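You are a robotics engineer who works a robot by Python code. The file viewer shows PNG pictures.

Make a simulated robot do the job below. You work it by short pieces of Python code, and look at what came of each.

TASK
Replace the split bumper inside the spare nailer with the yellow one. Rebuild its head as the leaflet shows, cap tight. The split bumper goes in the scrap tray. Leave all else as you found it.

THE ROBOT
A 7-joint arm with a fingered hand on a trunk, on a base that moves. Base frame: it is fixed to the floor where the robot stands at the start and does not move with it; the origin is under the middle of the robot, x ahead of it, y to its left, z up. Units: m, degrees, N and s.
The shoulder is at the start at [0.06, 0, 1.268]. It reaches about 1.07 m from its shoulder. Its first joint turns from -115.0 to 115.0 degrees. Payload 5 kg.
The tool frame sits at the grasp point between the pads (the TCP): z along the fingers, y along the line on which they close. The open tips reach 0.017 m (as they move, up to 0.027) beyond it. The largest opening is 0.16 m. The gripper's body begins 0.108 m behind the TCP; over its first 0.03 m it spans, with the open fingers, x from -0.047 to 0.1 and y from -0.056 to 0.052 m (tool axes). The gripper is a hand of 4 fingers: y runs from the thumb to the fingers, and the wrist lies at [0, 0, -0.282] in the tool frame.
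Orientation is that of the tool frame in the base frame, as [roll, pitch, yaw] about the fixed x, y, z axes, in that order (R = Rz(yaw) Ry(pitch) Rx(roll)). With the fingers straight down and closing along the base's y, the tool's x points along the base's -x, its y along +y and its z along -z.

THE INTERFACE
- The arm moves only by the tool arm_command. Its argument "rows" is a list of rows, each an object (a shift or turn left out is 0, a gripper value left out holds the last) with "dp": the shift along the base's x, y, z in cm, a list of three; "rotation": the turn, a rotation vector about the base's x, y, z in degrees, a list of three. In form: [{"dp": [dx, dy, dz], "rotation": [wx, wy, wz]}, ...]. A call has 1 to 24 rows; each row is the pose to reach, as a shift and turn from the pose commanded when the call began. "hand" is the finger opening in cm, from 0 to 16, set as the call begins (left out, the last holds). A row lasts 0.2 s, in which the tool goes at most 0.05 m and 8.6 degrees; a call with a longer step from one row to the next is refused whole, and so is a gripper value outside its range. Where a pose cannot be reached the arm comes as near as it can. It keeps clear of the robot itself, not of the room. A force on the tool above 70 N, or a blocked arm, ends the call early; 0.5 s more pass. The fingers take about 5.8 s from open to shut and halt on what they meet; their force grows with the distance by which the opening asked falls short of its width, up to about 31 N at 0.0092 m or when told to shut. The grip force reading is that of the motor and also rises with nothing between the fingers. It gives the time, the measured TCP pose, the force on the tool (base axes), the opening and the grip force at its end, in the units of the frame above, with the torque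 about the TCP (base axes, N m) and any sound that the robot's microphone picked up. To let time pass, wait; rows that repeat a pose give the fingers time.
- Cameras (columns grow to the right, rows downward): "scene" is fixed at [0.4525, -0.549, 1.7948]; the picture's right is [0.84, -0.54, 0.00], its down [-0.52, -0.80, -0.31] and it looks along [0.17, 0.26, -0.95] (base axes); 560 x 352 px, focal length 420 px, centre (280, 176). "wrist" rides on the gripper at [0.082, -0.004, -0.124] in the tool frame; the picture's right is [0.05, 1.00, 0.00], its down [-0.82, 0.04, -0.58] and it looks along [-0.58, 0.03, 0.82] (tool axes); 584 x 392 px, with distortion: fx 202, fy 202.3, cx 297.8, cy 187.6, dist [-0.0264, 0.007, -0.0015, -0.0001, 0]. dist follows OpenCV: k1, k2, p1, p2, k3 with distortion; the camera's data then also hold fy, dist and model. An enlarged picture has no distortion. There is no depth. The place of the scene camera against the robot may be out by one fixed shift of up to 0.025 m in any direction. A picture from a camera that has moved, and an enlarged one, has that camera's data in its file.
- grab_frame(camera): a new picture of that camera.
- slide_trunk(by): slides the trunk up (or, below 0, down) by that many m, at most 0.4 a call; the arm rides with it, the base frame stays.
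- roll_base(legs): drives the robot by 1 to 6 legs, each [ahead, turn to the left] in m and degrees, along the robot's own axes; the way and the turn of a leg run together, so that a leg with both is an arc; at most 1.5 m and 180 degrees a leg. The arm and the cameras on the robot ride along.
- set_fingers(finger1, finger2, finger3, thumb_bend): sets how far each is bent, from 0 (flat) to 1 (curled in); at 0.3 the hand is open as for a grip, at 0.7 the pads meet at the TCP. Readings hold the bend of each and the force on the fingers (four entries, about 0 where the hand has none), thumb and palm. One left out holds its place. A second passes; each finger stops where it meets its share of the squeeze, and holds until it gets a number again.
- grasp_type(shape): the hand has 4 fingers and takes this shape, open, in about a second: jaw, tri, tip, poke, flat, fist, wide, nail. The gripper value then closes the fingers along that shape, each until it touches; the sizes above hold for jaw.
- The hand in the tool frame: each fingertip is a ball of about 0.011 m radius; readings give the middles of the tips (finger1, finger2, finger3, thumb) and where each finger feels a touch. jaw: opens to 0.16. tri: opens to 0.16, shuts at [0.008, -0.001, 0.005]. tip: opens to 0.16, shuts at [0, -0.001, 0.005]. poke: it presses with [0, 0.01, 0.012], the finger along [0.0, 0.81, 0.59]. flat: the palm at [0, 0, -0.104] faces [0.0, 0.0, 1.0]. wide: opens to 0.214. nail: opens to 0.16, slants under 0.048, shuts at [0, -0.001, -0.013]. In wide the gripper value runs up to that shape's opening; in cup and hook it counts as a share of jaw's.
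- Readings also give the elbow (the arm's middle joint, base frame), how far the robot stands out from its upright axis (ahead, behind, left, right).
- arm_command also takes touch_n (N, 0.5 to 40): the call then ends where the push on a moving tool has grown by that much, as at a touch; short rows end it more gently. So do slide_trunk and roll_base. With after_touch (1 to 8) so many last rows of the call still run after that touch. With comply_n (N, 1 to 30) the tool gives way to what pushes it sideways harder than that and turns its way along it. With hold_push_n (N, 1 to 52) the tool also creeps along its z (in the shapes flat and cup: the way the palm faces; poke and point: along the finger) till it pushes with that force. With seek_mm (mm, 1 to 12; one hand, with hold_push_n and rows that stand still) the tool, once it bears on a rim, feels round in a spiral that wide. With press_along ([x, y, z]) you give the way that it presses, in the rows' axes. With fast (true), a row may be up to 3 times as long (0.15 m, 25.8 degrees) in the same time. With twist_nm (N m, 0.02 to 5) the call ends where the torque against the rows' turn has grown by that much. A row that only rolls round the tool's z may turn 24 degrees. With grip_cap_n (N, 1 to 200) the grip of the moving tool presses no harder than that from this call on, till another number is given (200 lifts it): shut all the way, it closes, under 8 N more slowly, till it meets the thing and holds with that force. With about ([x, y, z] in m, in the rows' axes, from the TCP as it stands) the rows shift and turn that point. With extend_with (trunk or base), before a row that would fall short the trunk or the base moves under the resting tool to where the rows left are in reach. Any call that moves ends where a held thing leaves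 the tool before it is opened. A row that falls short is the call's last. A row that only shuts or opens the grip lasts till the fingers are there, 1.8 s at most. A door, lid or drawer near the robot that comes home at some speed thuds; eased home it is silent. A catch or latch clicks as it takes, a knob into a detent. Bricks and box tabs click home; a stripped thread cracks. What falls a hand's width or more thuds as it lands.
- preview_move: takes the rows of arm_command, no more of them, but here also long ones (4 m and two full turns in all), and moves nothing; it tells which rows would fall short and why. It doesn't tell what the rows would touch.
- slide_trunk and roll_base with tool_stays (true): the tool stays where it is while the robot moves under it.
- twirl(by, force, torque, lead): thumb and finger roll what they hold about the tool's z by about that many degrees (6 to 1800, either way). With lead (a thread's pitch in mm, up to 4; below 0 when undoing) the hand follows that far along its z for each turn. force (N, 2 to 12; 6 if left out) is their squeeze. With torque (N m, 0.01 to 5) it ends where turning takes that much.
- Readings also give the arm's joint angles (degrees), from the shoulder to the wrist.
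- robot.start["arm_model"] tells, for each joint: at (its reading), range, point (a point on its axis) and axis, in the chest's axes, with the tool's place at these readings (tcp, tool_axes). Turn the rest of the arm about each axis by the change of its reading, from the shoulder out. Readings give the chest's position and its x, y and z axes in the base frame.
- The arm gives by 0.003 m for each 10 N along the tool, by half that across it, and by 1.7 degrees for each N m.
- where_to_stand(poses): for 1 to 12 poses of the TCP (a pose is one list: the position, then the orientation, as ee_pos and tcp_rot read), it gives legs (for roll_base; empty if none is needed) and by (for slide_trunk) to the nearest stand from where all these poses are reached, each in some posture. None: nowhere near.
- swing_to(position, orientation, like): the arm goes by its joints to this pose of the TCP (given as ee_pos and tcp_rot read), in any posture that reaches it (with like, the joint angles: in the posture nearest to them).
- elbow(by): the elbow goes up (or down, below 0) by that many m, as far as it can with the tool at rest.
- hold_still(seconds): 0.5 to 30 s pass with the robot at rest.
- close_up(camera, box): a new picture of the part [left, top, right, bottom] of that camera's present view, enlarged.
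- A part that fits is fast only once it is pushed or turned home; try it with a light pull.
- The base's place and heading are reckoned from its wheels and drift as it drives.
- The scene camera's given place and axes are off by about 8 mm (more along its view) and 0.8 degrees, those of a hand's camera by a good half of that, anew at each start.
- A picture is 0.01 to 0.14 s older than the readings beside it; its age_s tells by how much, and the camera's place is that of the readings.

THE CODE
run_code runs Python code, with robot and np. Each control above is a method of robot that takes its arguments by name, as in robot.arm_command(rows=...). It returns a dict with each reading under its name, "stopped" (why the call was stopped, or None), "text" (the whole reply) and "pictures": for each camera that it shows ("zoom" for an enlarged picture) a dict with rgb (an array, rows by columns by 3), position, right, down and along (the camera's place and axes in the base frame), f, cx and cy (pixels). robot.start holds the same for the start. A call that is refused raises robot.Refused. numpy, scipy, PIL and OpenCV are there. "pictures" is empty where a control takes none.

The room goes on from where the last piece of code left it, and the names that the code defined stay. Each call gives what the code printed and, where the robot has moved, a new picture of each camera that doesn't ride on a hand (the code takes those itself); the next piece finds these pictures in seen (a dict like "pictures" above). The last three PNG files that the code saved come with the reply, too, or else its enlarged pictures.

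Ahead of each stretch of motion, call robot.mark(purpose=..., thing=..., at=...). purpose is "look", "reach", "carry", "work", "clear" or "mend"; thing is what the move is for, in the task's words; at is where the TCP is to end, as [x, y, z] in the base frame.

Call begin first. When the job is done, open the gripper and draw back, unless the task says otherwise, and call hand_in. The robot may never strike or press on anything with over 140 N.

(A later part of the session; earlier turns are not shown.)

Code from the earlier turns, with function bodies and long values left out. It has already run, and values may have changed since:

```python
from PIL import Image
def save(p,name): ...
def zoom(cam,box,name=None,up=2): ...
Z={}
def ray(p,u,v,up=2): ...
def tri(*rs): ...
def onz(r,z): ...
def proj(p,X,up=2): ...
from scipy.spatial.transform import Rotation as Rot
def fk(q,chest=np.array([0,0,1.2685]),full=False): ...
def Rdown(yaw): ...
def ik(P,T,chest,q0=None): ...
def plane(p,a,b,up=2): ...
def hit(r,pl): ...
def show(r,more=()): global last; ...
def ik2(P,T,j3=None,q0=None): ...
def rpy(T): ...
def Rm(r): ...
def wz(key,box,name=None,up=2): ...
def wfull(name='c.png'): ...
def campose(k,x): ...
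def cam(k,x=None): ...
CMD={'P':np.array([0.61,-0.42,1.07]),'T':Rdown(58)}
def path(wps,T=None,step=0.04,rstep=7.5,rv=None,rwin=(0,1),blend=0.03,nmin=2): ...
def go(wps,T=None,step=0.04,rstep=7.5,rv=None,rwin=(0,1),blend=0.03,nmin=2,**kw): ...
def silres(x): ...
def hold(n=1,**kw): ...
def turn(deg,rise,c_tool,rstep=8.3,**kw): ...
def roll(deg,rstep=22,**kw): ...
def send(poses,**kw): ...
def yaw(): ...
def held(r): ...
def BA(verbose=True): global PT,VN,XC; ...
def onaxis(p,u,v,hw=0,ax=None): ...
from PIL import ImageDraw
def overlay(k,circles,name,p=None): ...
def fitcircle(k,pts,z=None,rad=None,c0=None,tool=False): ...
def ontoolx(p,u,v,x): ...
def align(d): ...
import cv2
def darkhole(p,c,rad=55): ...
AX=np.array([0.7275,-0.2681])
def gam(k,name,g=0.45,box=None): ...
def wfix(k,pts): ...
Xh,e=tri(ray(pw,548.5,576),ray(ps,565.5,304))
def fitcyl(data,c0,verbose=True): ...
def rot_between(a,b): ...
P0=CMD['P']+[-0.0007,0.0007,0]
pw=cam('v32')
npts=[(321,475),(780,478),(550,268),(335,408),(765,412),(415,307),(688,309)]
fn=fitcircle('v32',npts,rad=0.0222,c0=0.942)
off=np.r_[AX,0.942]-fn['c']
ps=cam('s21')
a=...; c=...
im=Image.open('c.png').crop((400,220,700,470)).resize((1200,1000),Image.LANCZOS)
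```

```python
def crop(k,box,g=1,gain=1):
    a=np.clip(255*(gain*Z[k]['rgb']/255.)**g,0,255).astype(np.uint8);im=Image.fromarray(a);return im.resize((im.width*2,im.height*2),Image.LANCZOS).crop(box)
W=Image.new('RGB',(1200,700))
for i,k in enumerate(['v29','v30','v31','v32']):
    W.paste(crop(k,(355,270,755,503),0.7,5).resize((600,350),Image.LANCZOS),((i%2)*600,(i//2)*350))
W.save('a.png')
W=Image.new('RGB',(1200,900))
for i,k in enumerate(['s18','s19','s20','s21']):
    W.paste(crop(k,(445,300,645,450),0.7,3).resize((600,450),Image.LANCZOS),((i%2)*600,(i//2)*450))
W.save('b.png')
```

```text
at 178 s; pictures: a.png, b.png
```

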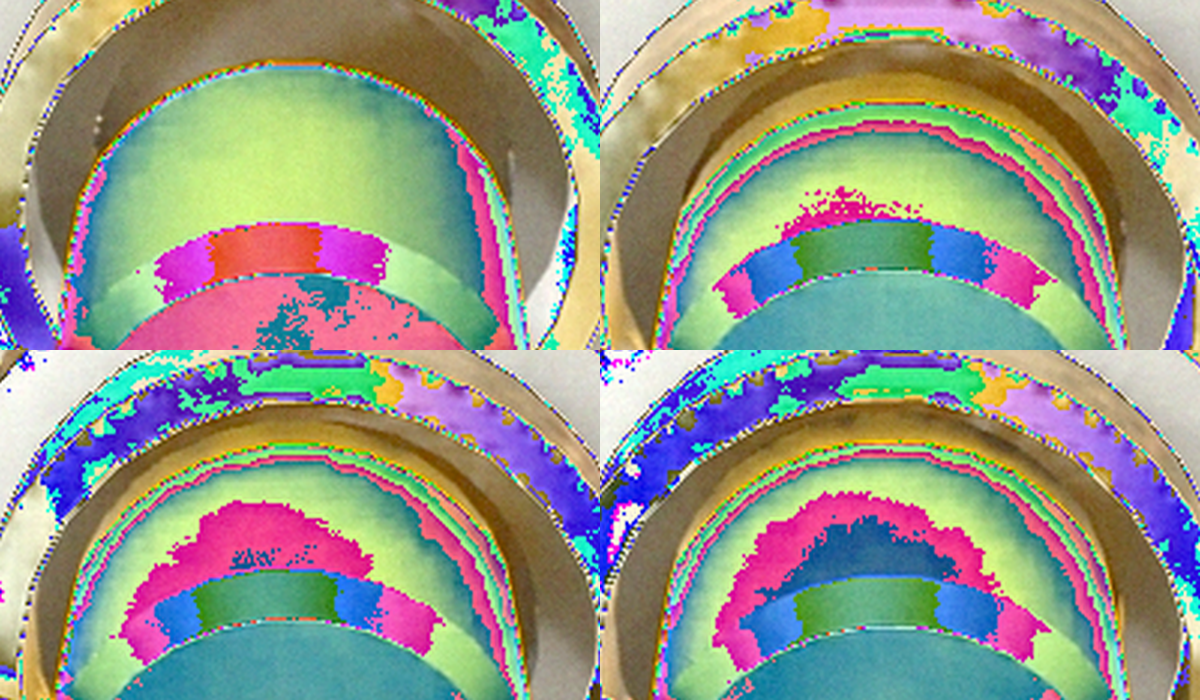

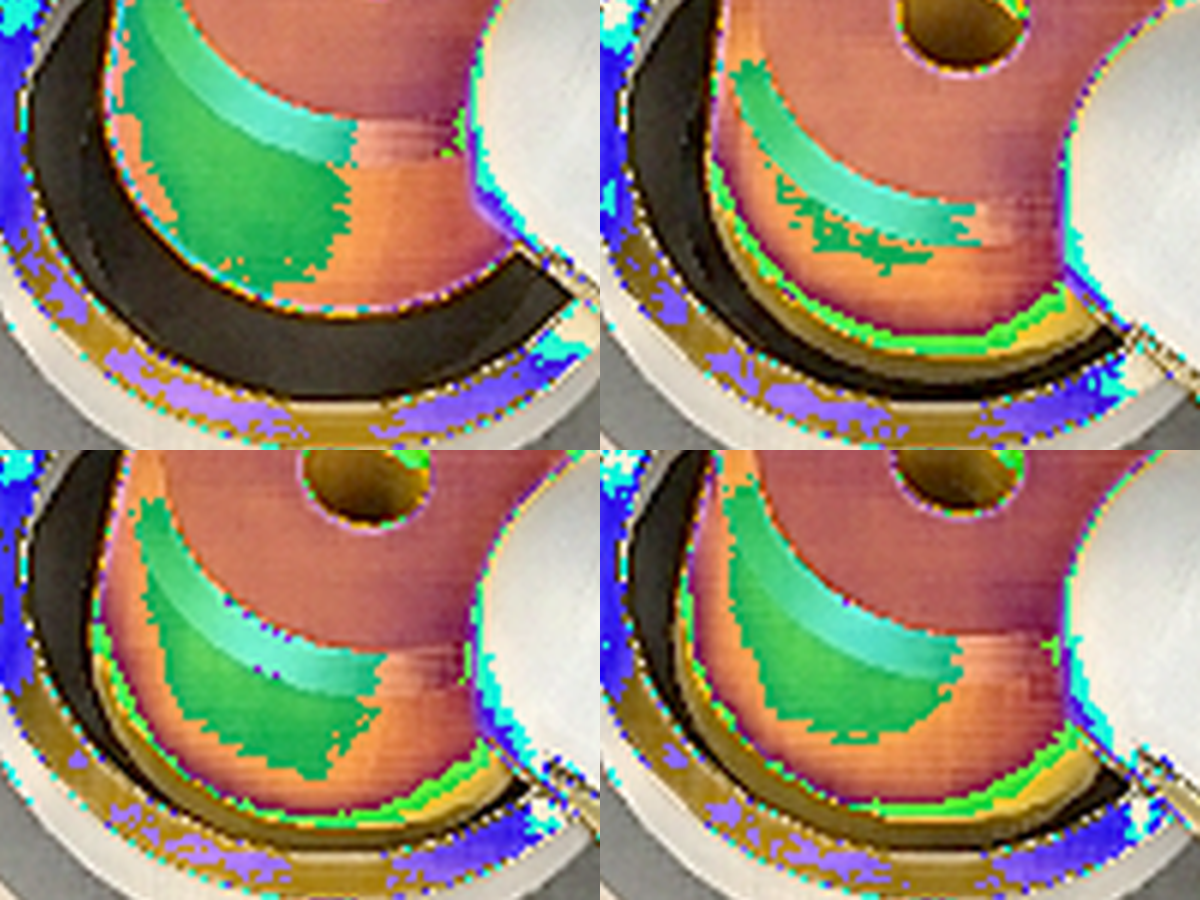

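```python
def crop(k,box,g=1,gain=1.):
    a=np.clip(255*(gain*(Z[k]['rgb']/255.))**g,0,255).astype(np.uint8);im=Image.fromarray(a);return im.resize((im.width*2,im.height*2),Image.LANCZOS).crop(box)
def cylover(p,c,a,rings,name,box,gain=4.,extra=()):
    arr=np.clip(255*(gain*(p['rgb']/255.))**0.7,0,255).astype(np.uint8);im=Image.fromarray(arr);im=im.resize((im.width*2,im.height*2),Image.LANCZOS).crop(box)
    s=1100/im.width;im=im.resize((1100,int(im.height*s)),Image.LANCZOS);d=ImageDraw.Draw(im)
    e1=np.cross(a,[0,1,0]);e1/=np.linalg.norm(e1);e2=np.cross(a,e1);t=np.radians(np.arange(0,360,8))
    def dots(X,col):
        for u,v in proj(p,X):u=(u+.5-box[0])*s;v=(v+.5-box[1])*s;d.ellipse([u-1.5,v-1.5,u+1.5,v+1.5],fill=col)
    for dep,rad in rings:dots(c+a*dep+rad*(np.outer(np.cos(t),e1)+np.outer(np.sin(t),e2)),(255,0,0))
    for cc,rad in extra:dots(np.array(cc)+rad*np.c_[np.cos(t),np.sin(t),0*t],(0,160,255))
    im.save(name)
pw=cam('v32');pw['position']=pw['position']+off;ps=cam('s21')
c,a=fitcyl([(pw,0,0,[(549.5,576.5)]),(ps,0,0,[(564,302.5)]),(pw,0,0.0127,[(552,454),(407,570),(692,575),(548,689)]),(pw,0.002,0.0146,[(555,421),(386,555),(713,560)]),
 (pw,0.024,0.0146,[(415,390),(462,340),(648,340),(695,400)]),(ps,0.024,0.0144,[(470,357),(478,390),(502,418),(545,433),(592,423),(612,408)]),(ps,0.002,0.0144,[(560,377),(507,354)])],Xh)
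print('bottom',c+a*0.024,'AX',AX)
RG=[(0,0.0038),(0,0.0126),(0.002,0.0145),(0.024,0.0145)]
cylover(pw,c,a,RG,'a.png',(310,250,800,700));cylover(ps,c,a,RG,'b.png',(420,220,690,470),2.5)
```

```text
ref [ 0.7284 -0.2675  0.9575] axis [-0.092 -0.041 -0.995] rms mm 0.19
bottom [ 0.72620906 -0.26843939  0.93364296] AX [ 0.7275 -0.2681]
at 178 s; pictures: a.png, b.png
```

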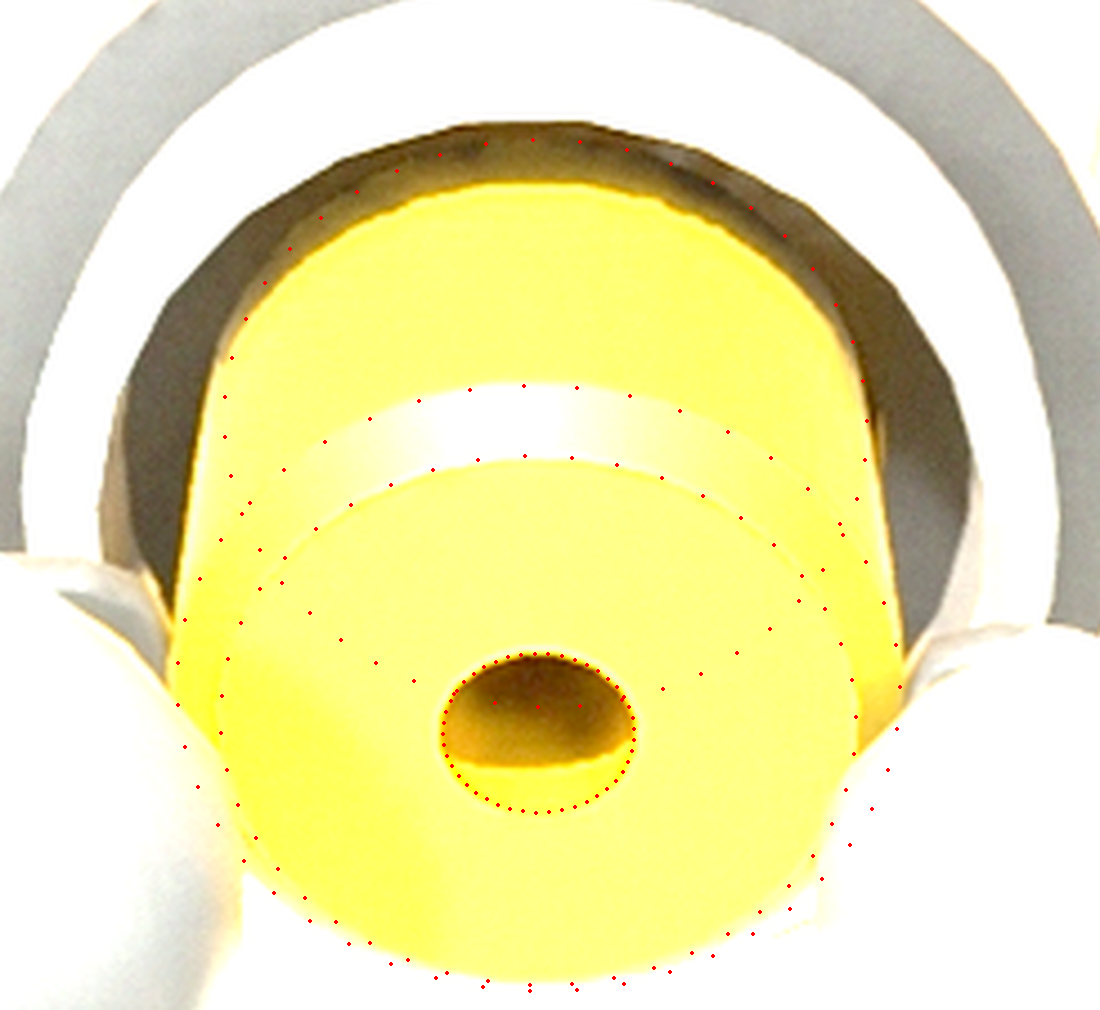

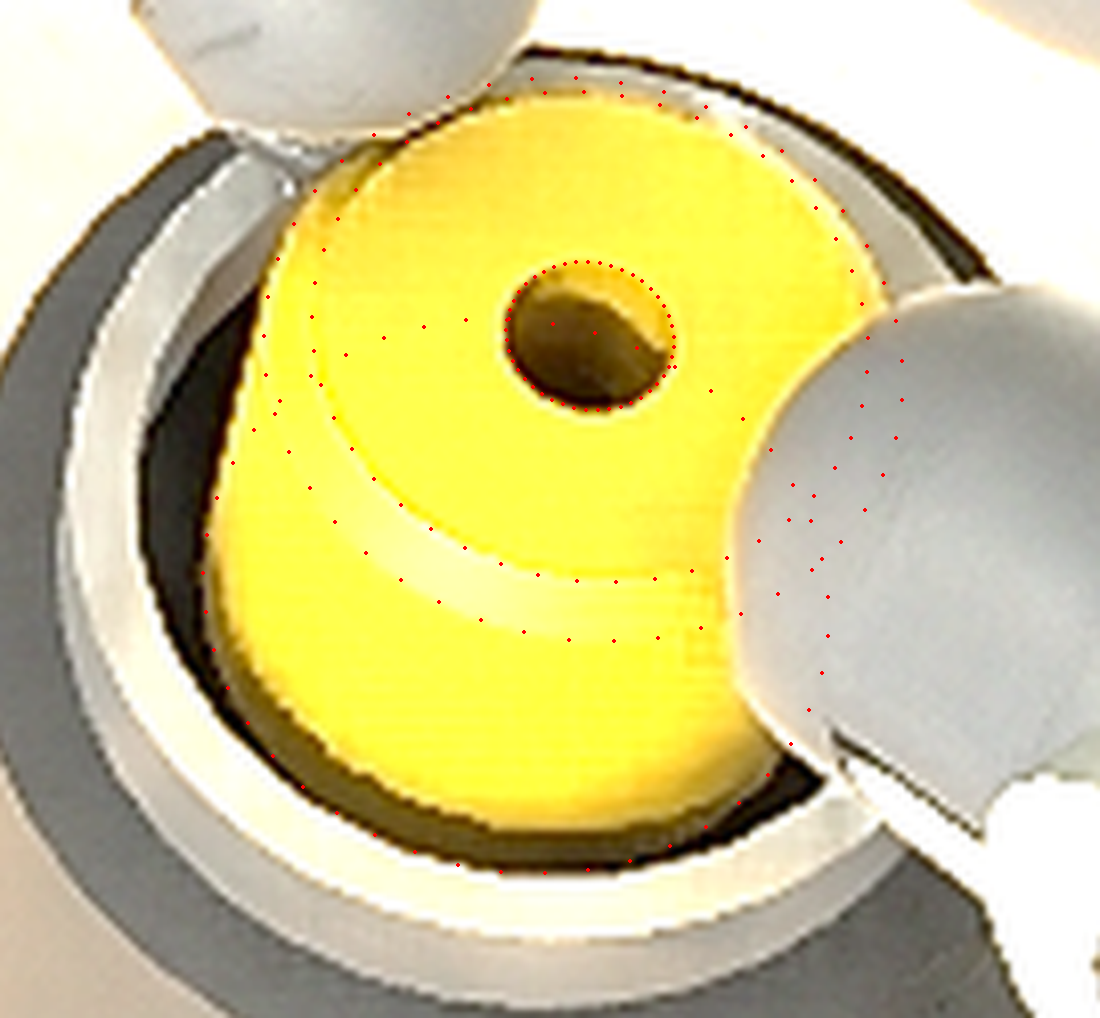

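```python
bot=c+a*0.024;Pact=Z['v32']['P']+off;rv=Rot.from_matrix(rot_between(a,[-0.01,-0.008,-1])).as_rotvec()
def pose(f,sh,dz):
    R=Rot.from_rotvec(rv*f).as_matrix();return (CMD['P']+(bot+np.array([0.0015,0.0003,0])*sh+[0,0,-dz]+R@(Pact-bot))-Pact,R@CMD['T'])
robot.mark(purpose='mend',thing='yellow bumper',at=[0.730,-0.267,0.951])
r=send([pose(0,0.5,0),pose(0.15,1,0),pose(0.45,1,0.0003),pose(0.75,1,0.0008),pose(1,1,0.0015),pose(1,1,0.0025),pose(1,1,0.0035),pose(1,1,0.0045),pose(1,1,0.0055),pose(1,1,0.0065)],touch_n=2.5)
wz('v33',[235,105,355,205]);Z['s22']=zoom('scene',[272,98,365,157])
crop('v33',(0,0,1168,782),0.7,2.).save('a.png');crop('s22',(0,0,1120,704),0.7,1.5).save('c.png')
```

```text
{'clock': 179.2, 'stopped': "stopped in row 5: the force on the tool changed by as much as was asked; the commanded pose now lies on the row's line, as far along as the tool got", 'ee_pos': [0.7292, -0.2666, 0.9545], 'tcp_rot': [179.8, -2.1, -172.3], 'ft_force': [-0.9, 0.4, 0.7], 'torque': [0.02, -0.05, -0.01], 'opening': 0.0191, 'grip_force': 6.3, 'finger forces': [0.1, 6.0, 0.1, 0.0, 5.5, 0.0], 'joint angles': [4.4, 37.2, 56.7, 106.5, -55.3, 69.2, -93.7], 'elbow': [0.4115, -0.3808, 1.4269]}
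  > fingertips: [[0.0309, 0.0955, 0.0041], [-0.0002, 0.019, -0.0106], [-0.0294, 0.0968, 0.0043], [0.0002, -0.0249, -0.0134]]
  > touch: [-, [0.0034, 0.0121, -0.002], -, [0.0012, -0.0163, -0.0033]]
  > joints allow a turn about the tool's z of: [360.0, -80.0]
  cmd [ 0.7286 -0.2661  0.953 ] yaw 8.0
at 179 s; pictures: scene, a.png, c.png
```

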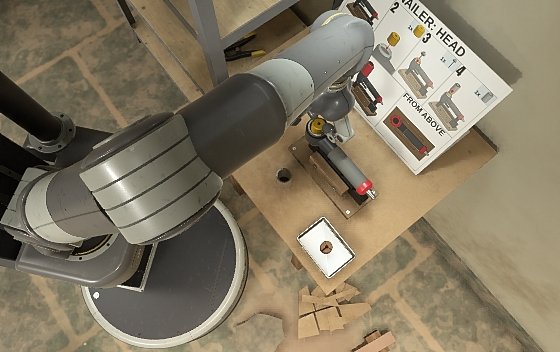

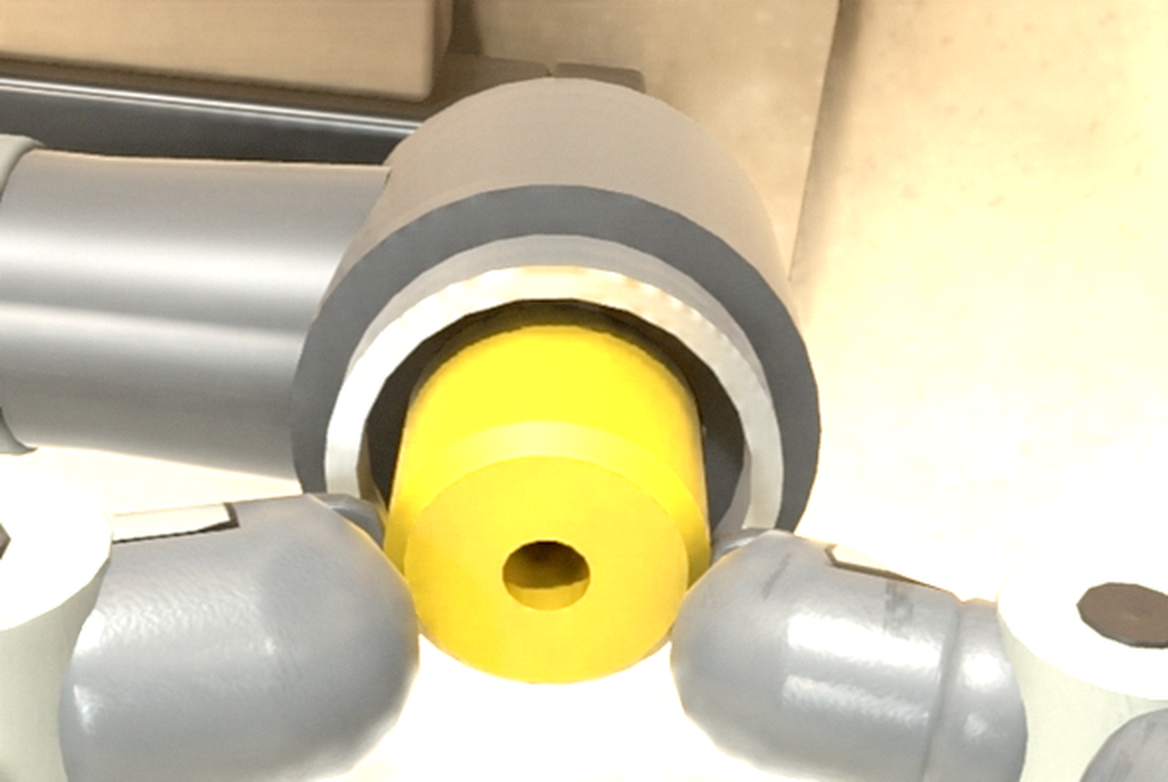

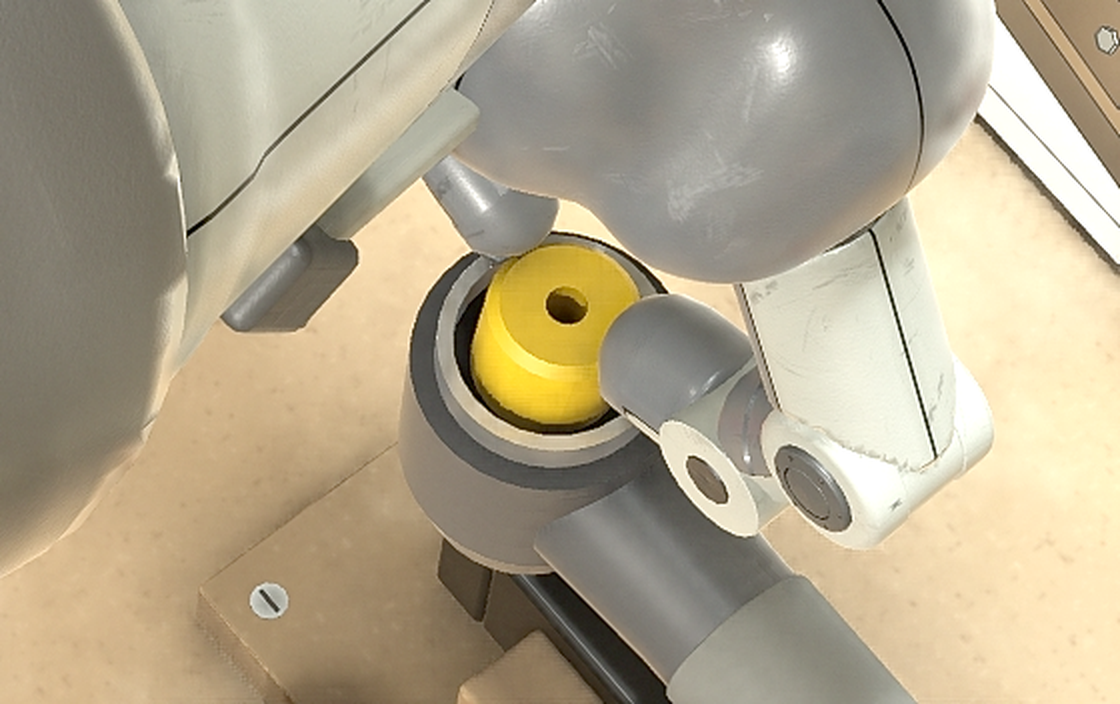

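```python
def wfix2(k,npts):
    pw=cam(k);fn=fitcircle(k,npts,rad=0.0222,c0=0.942);off=np.r_[AX,0.942]-fn['c'];pw['position']=pw['position']+off;print('off',off.round(4),'rms',fn['rms']);return pw,off
pw,off=wfix2('v33',[(324,468),(783,470),(555,264),(338,403),(768,405),(420,303),(690,304)]);ps=cam('s22')
c,a=fitcyl([(pw,0,0,[(546,575)]),(ps,0,0,[(567,305.5)]),(pw,0,0.0127,[(550,455),(404,570),(688,575),(545,685)]),(pw,0.002,0.0146,[(552,421),(384,555),(711,560)]),
 (pw,0.024,0.0146,[(555,303)]),(ps,0.024,0.0144,[(470,357),(478,390),(502,418),(545,433),(592,423),(612,408)]),(ps,0.002,0.0144,[(562,380),(510,357)])],Xh)
print('bottom',c+a*0.024,'AX',AX)
cylover(pw,c,a,RG,'a.png',(310,250,800,700),extra=[([*AX,0.934],0.015)]);cylover(ps,c,a,RG,'b.png',(420,220,690,470),2.5)
```

```text
off [-0.0009  0.0006 -0.0002] rms 0.00014
ref [ 0.7283 -0.2683  0.9579] axis [-0.083 -0.007 -0.997] rms mm 0.12
bottom [ 0.72634295 -0.2685024   0.93400228] AX [ 0.7275 -0.2681]
at 179 s; pictures: a.png, b.png
```

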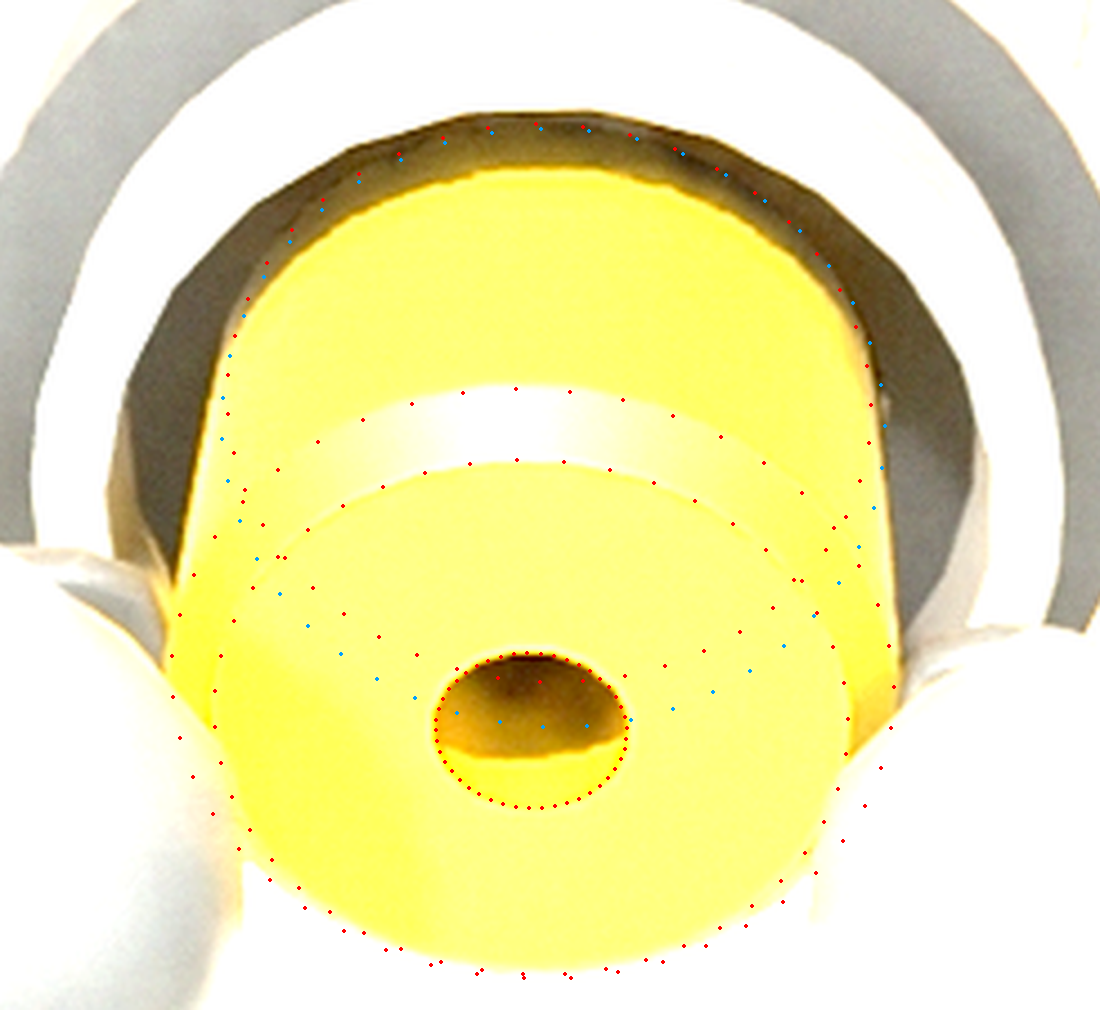

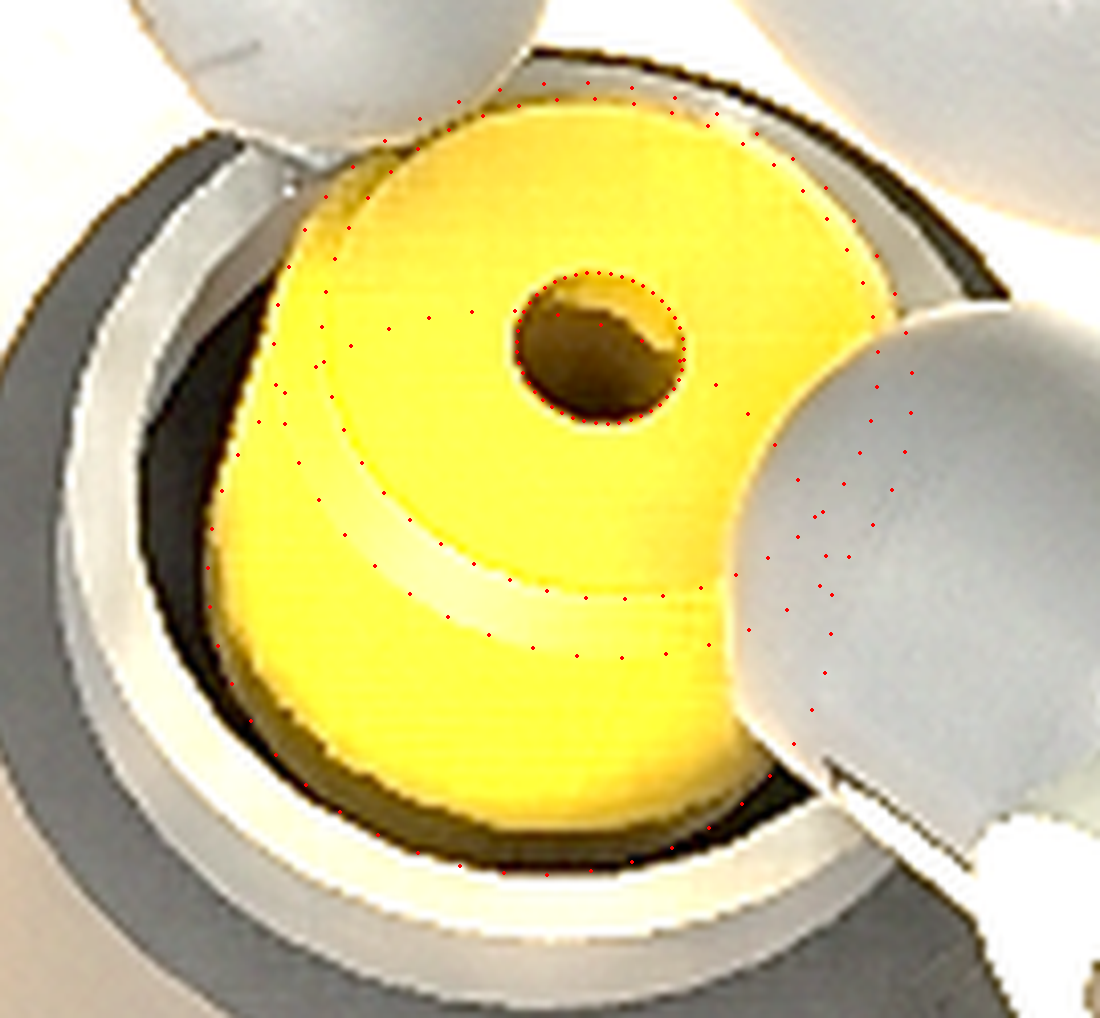

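```python
bot=c+a*0.024;Pact=Z['v33']['P']+off;rv=Rot.from_matrix(rot_between(a,[-0.035,-0.004,-1])).as_rotvec()
def pose(f,sh,dz):
    R=Rot.from_rotvec(rv*f).as_matrix();return (CMD['P']+(bot+np.array([0.0014,0.0004,0])*sh+[0,0,-dz]+R@(Pact-bot))-Pact,R@CMD['T'])
r=send([pose(0,0,-0.0022),pose(0.4,0.4,-0.0024),pose(1,1,-0.002),pose(1,1,-0.0014)])
wz('v34',[235,105,355,205]);Z['s23']=zoom('scene',[272,98,365,157])
crop('v34',(0,0,1168,782),0.7,2.5).save('a.png');crop('s23',(420,220,690,470),0.7,2.).resize((1080,1000),Image.LANCZOS).save('c.png')
```

```text
{'clock': 180.3, 'stopped': None, 'ee_pos': [0.7296, -0.265, 0.9562], 'tcp_rot': [179.8, 1.0, -172.3], 'ft_force': [-0.2, -1.4, -0.2], 'torque': [0.04, -0.01, -0.01], 'opening': 0.0191, 'grip_force': 3.6, 'finger forces': [0.1, 3.5, 0.1, 0.0, 3.5, 0.0], 'joint angles': [6.7, 35.7, 58.2, 109.3, -54.4, 64.5, -91.6], 'elbow': [0.3983, -0.3822, 1.432]}
  > fingertips: [[0.0299, 0.1085, -0.0022], [0.0002, 0.019, -0.0119], [-0.0307, 0.107, -0.0017], [0.0002, -0.0249, -0.0134]]
  > touch: [-, [0.0033, 0.0117, -0.0013], -, [0.0016, -0.0175, -0.0015]]
  > joints allow a turn about the tool's z of: [360.0, -90.0]
  cmd [ 0.729  -0.2658  0.9544] yaw 8.0
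at 180 s; pictures: scene, a.png, c.png
```

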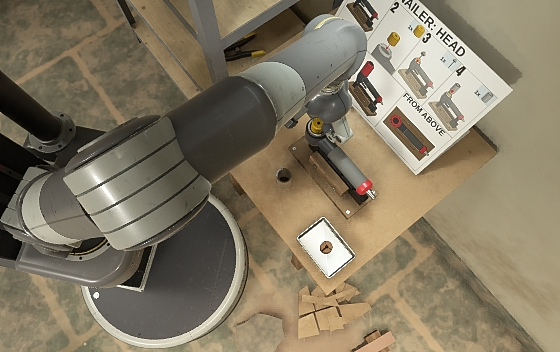

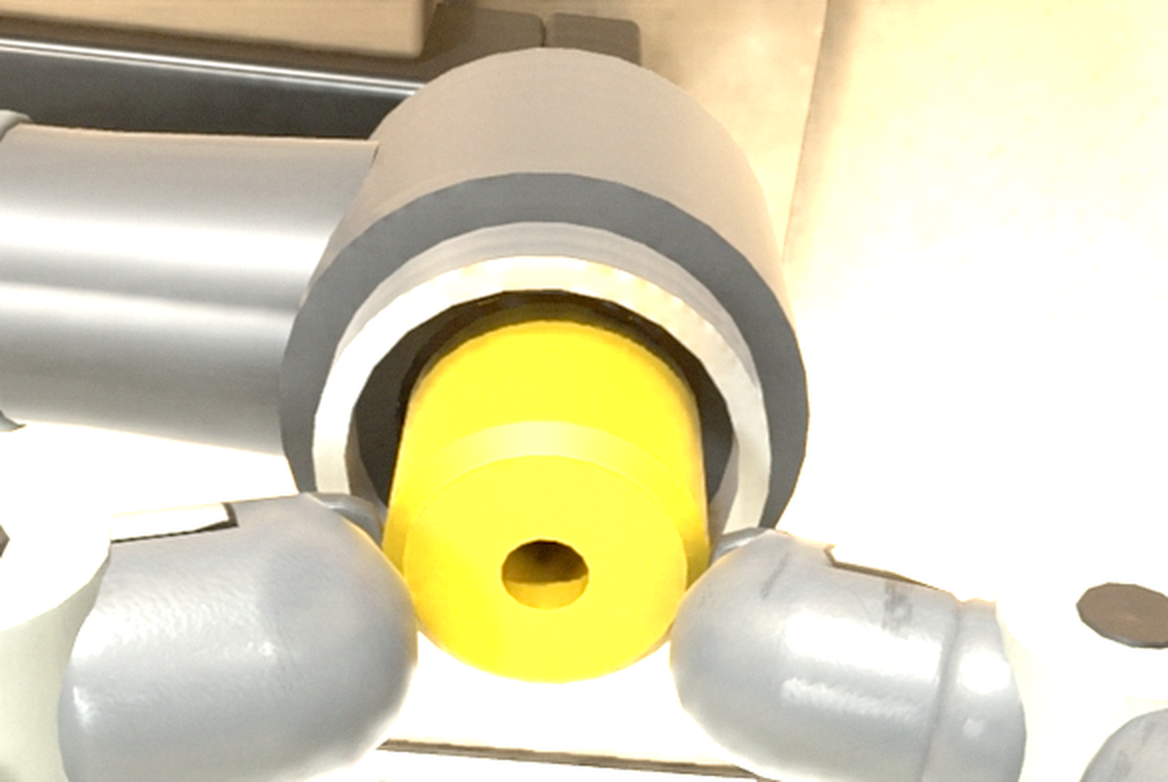

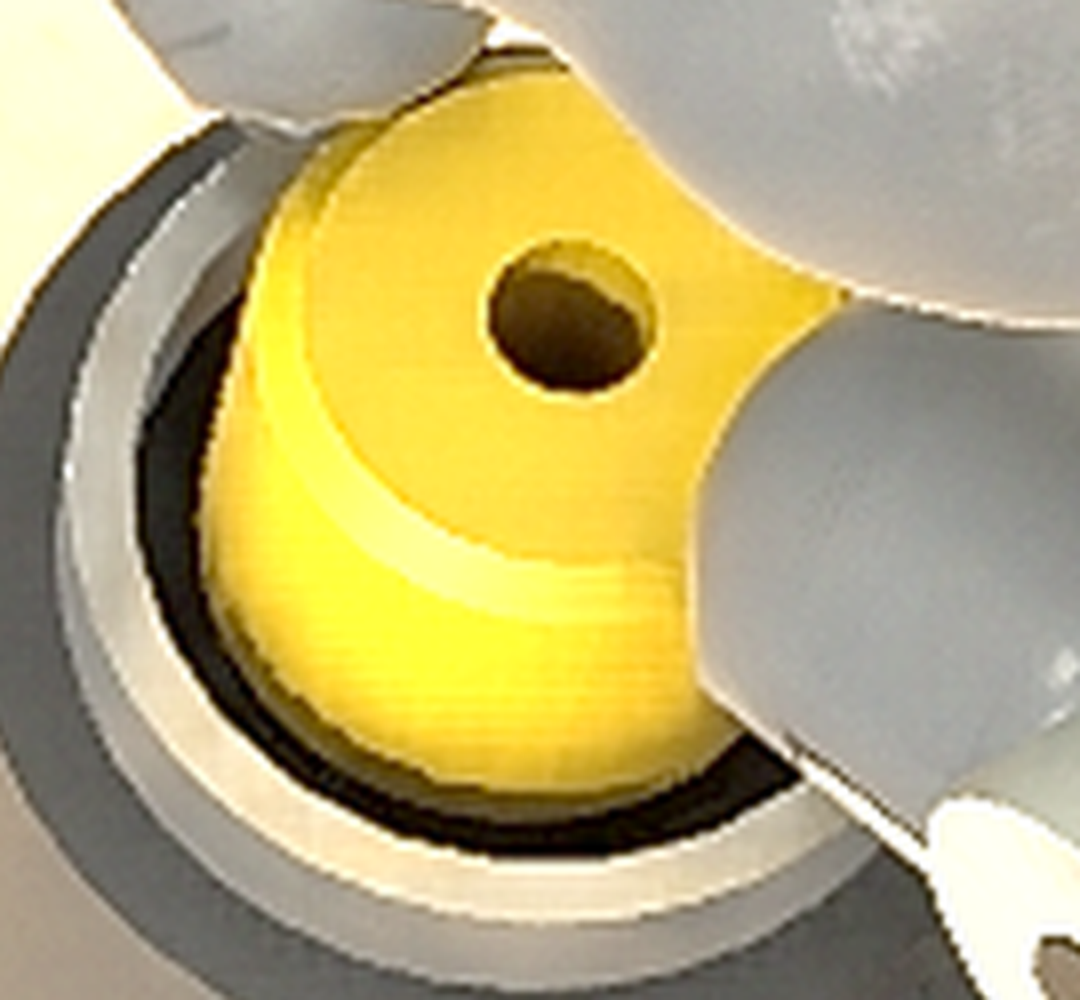

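```python
U=lambda pts:[(420+u/4-0.4,220+v/4-0.4) for u,v in pts]
pw,off=wfix2('v34',[(313,455),(771,458),(543,254),(327,392),(757,395),(408,293),(678,295)]);ps=cam('s23')
c,a=fitcyl([(pw,0,0,[(545,574)]),(ps,0,0,U([(572,316)])),(pw,0,0.0127,[(550,455),(403,570),(687,574),(545,683)]),(pw,0.002,0.0146,[(552,421),(383,555),(710,560)]),
 (pw,0.024,0.0146,[(555,303)]),(ps,0.024,0.0144,U([(198,520),(225,630),(320,750),(530,826),(660,800),(745,738)])),(ps,0.002,0.0144,U([(580,625),(330,505)]))],Xh)
print('bottom',c+a*0.024,'AX',AX)
cylover(pw,c,a,RG,'a.png',(310,250,800,700),extra=[([*AX,0.934],0.015)]);cylover(ps,c,a,RG,'b.png',(420,220,690,470),2.5)
```

```text
off [-0.0021 -0.0002  0.0016] rms 0.00015
ref [ 0.728  -0.2673  0.9592] axis [-0.04  -0.001 -0.999] rms mm 0.16
bottom [ 0.72706565 -0.26734736  0.9351738 ] AX [ 0.7275 -0.2681]
at 180 s; pictures: a.png, b.png
```

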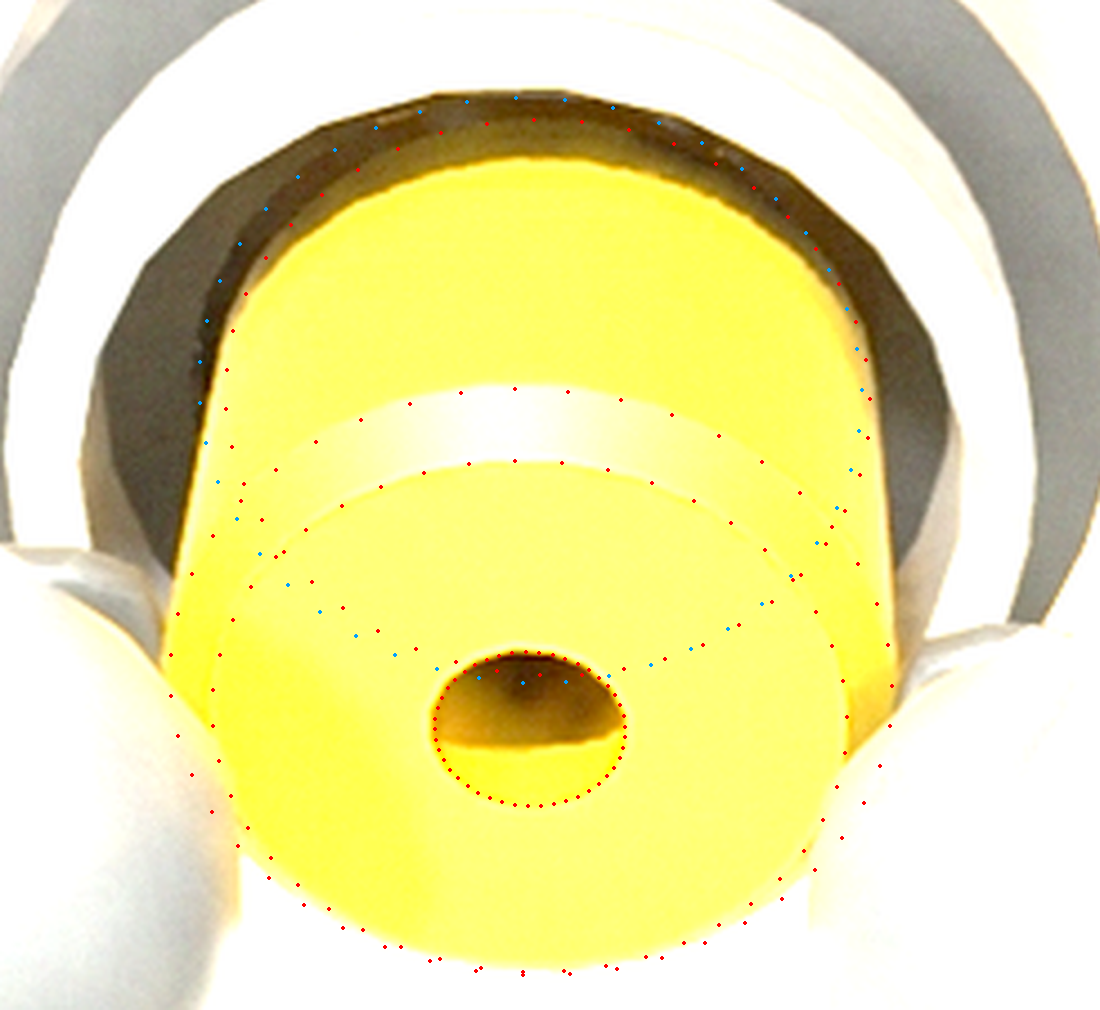

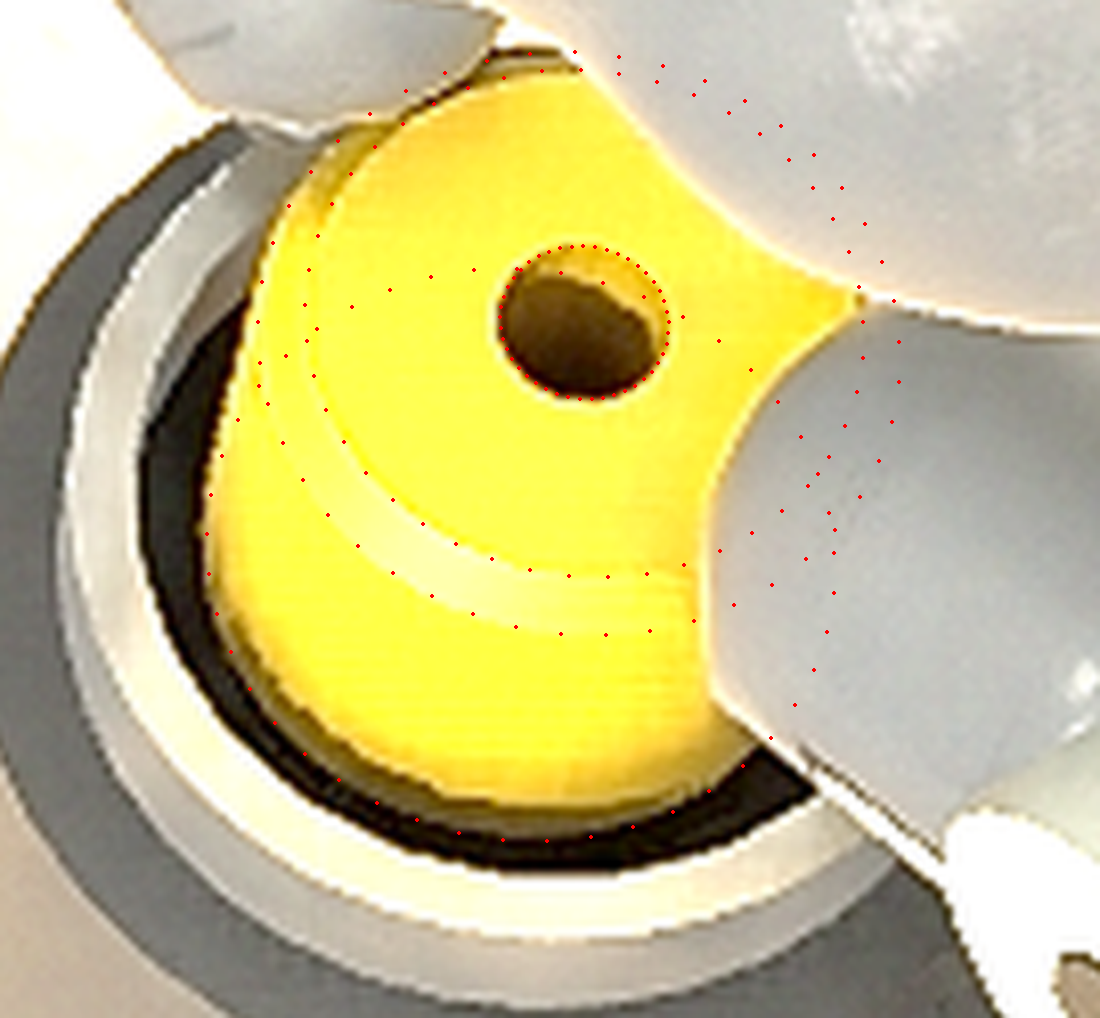

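```python
P0=CMD['P']+[0.0002,-0.0007,0]
r=send([(P0+[0,0,-dz],CMD['T']) for dz in (0.0002,0.0007)])
wz('v35',[235,105,355,205]);Z['s24']=zoom('scene',[272,98,365,157])
def up2(k): 
    im=Image.fromarray(Z[k]['rgb']);return np.array(im.resize((im.width*2,im.height*2),Image.LANCZOS))
def shift(k0,k1,box,m=25):
    g=lambda k:cv2.cvtColor(up2(k),cv2.COLOR_RGB2GRAY).astype(np.float32)
    A,B=g(k0),g(k1);l,t,r_,b=box;R=cv2.matchTemplate(B[t-m:b+m,l-m:r_+m],A[t:b,l:r_],cv2.TM_CCOEFF_NORMED);y,x=np.unravel_index(R.argmax(),R.shape)
    sub=lambda a,b,c:0.5*(a-c)/(a-2*b+c)
    return np.array([x-m+sub(*R[y,x-1:x+2]),y-m+sub(*R[y-1:y+2,x])])
dw=shift('v34','v35',(300,160,790,300));ds=shift('s23','s24',(535,272,592,326));print(dw,ds)
def jac(p,X):return np.array([(proj(p,X+e*0.001)-proj(p,X)) for e in np.eye(3)]).T
Jw=-jac(pw,np.r_[AX+[-0.021,-0.003],0.938]);Js=jac(ps,c)
d=np.linalg.lstsq(np.r_[Jw,Js],np.r_[dw,ds],rcond=None)[0];print('moved mm',d.round(2),'foot off mm',((c+a*0.024-np.r_[AX,0.934])*1000+d).round(2))
crop('v35',(0,0,1168,782),0.7,2.5).save('a.png')
```

```text
{'clock': 180.9, 'stopped': None, 'ee_pos': [0.731, -0.2669, 0.9553], 'tcp_rot': [179.8, 1.0, -172.3], 'ft_force': [-0.4, 0.3, 1.6], 'torque': [-0.01, 0.01, -0.02], 'opening': 0.0194, 'grip_force': 3.2, 'finger forces': [0.0, 3.8, 0.0, 0.0, 4.1, 0.0], 'joint angles': [6.7, 35.8, 58.1, 109.2, -54.4, 64.4, -91.7], 'elbow': [0.3984, -0.3812, 1.4303]}
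  > fingertips: [[0.0299, 0.1085, -0.0022], [-0.0006, 0.0188, -0.0114], [-0.0307, 0.107, -0.0017], [0.0002, -0.0249, -0.0134]]
  > touch: [-, [0.003, 0.012, -0.0024], -, [0.0009, -0.0168, -0.0024]]
  > joints allow a turn about the tool's z of: [360.0, -90.0]
  cmd [ 0.7292 -0.2665  0.9537] yaw 8.0
[14.56505144  2.29535615] [5.7134794  5.84668854]
moved mm [ 0.38 -1.31 -0.77] foot off mm [-0.05 -0.56  0.4 ]
at 181 s; pictures: scene, a.png
```

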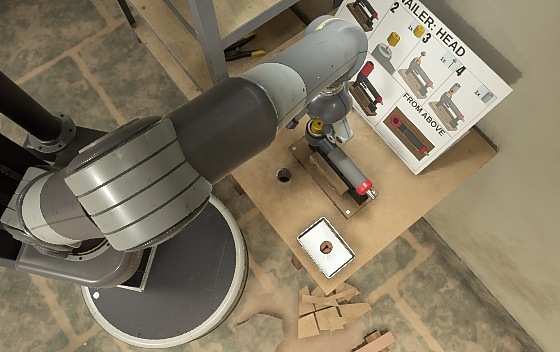

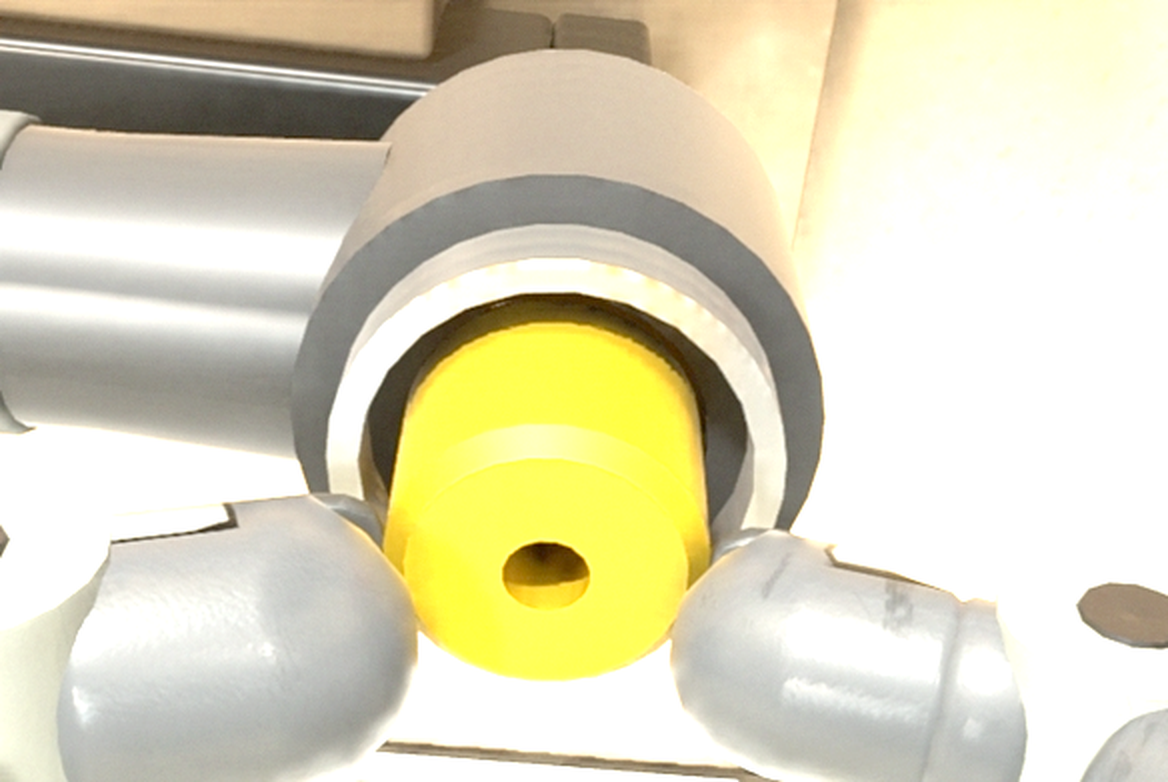

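```python
c2=c+d*0.001;a2=Rot.from_euler('y',2.0,degrees=True).apply(a);print(c2,a2,c2+a2*0.024)
Pact=Z['v34']['P']+off+d*0.001;bot=c2+a2*0.024;rv=Rot.from_matrix(rot_between(a2,[-0.012,0,-1])).as_rotvec()
shf=np.r_[AX[0]-bot[0],0.0001,0]
def pose(f,sh,dz):
    R=Rot.from_rotvec(rv*f).as_matrix();return (CMD['P']+(bot+shf*sh+[0,0,-dz]+R@(Pact-bot))-Pact,R@CMD['T'])
r=send([pose(0,0,-0.0018),pose(0.5,0.5,-0.0022),pose(1,1,-0.002),pose(1,1,-0.0012)])
wz('v36',[235,105,355,205]);Z['s25']=zoom('scene',[272,98,365,157])
crop('v36',(0,0,1168,782),0.7,1.8).save('a.png');crop('s25',(420,220,690,470),0.7,2.).resize((1080,1000),Image.LANCZOS).save('c.png')
```

```text
[ 0.72841171 -0.26863024  0.95838083] [-0.0750948  -0.00119289 -0.99717569] [ 0.72660943 -0.26865887  0.93444862]
{'clock': 182.2, 'stopped': None, 'ee_pos': [0.7294, -0.2661, 0.9547], 'tcp_rot': [179.9, 4.7, -172.3], 'ft_force': [-0.3, 0.0, -0.6], 'torque': [0.0, -0.04, -0.02], 'opening': 0.0194, 'grip_force': 4.0, 'finger forces': [0.0, 3.5, 0.0, 0.0, 3.5, 0.0], 'joint angles': [9.4, 34.0, 59.7, 112.6, -53.6, 58.6, -89.0], 'elbow': [0.3866, -0.3802, 1.4339]}
  > fingertips: [[0.0299, 0.1085, -0.0022], [-0.0003, 0.0187, -0.0119], [-0.0307, 0.107, -0.0017], [0.0002, -0.0249, -0.0134]]
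  > touch: [-, [0.0016, 0.0118, -0.0022], -, [0.0006, -0.017, -0.0016]]
  > joints allow a turn about the tool's z of: [360.0, -90.0]
  cmd [ 0.7287 -0.2664  0.955 ] yaw 8.0
at 182 s; pictures: scene, a.png, c.png
```

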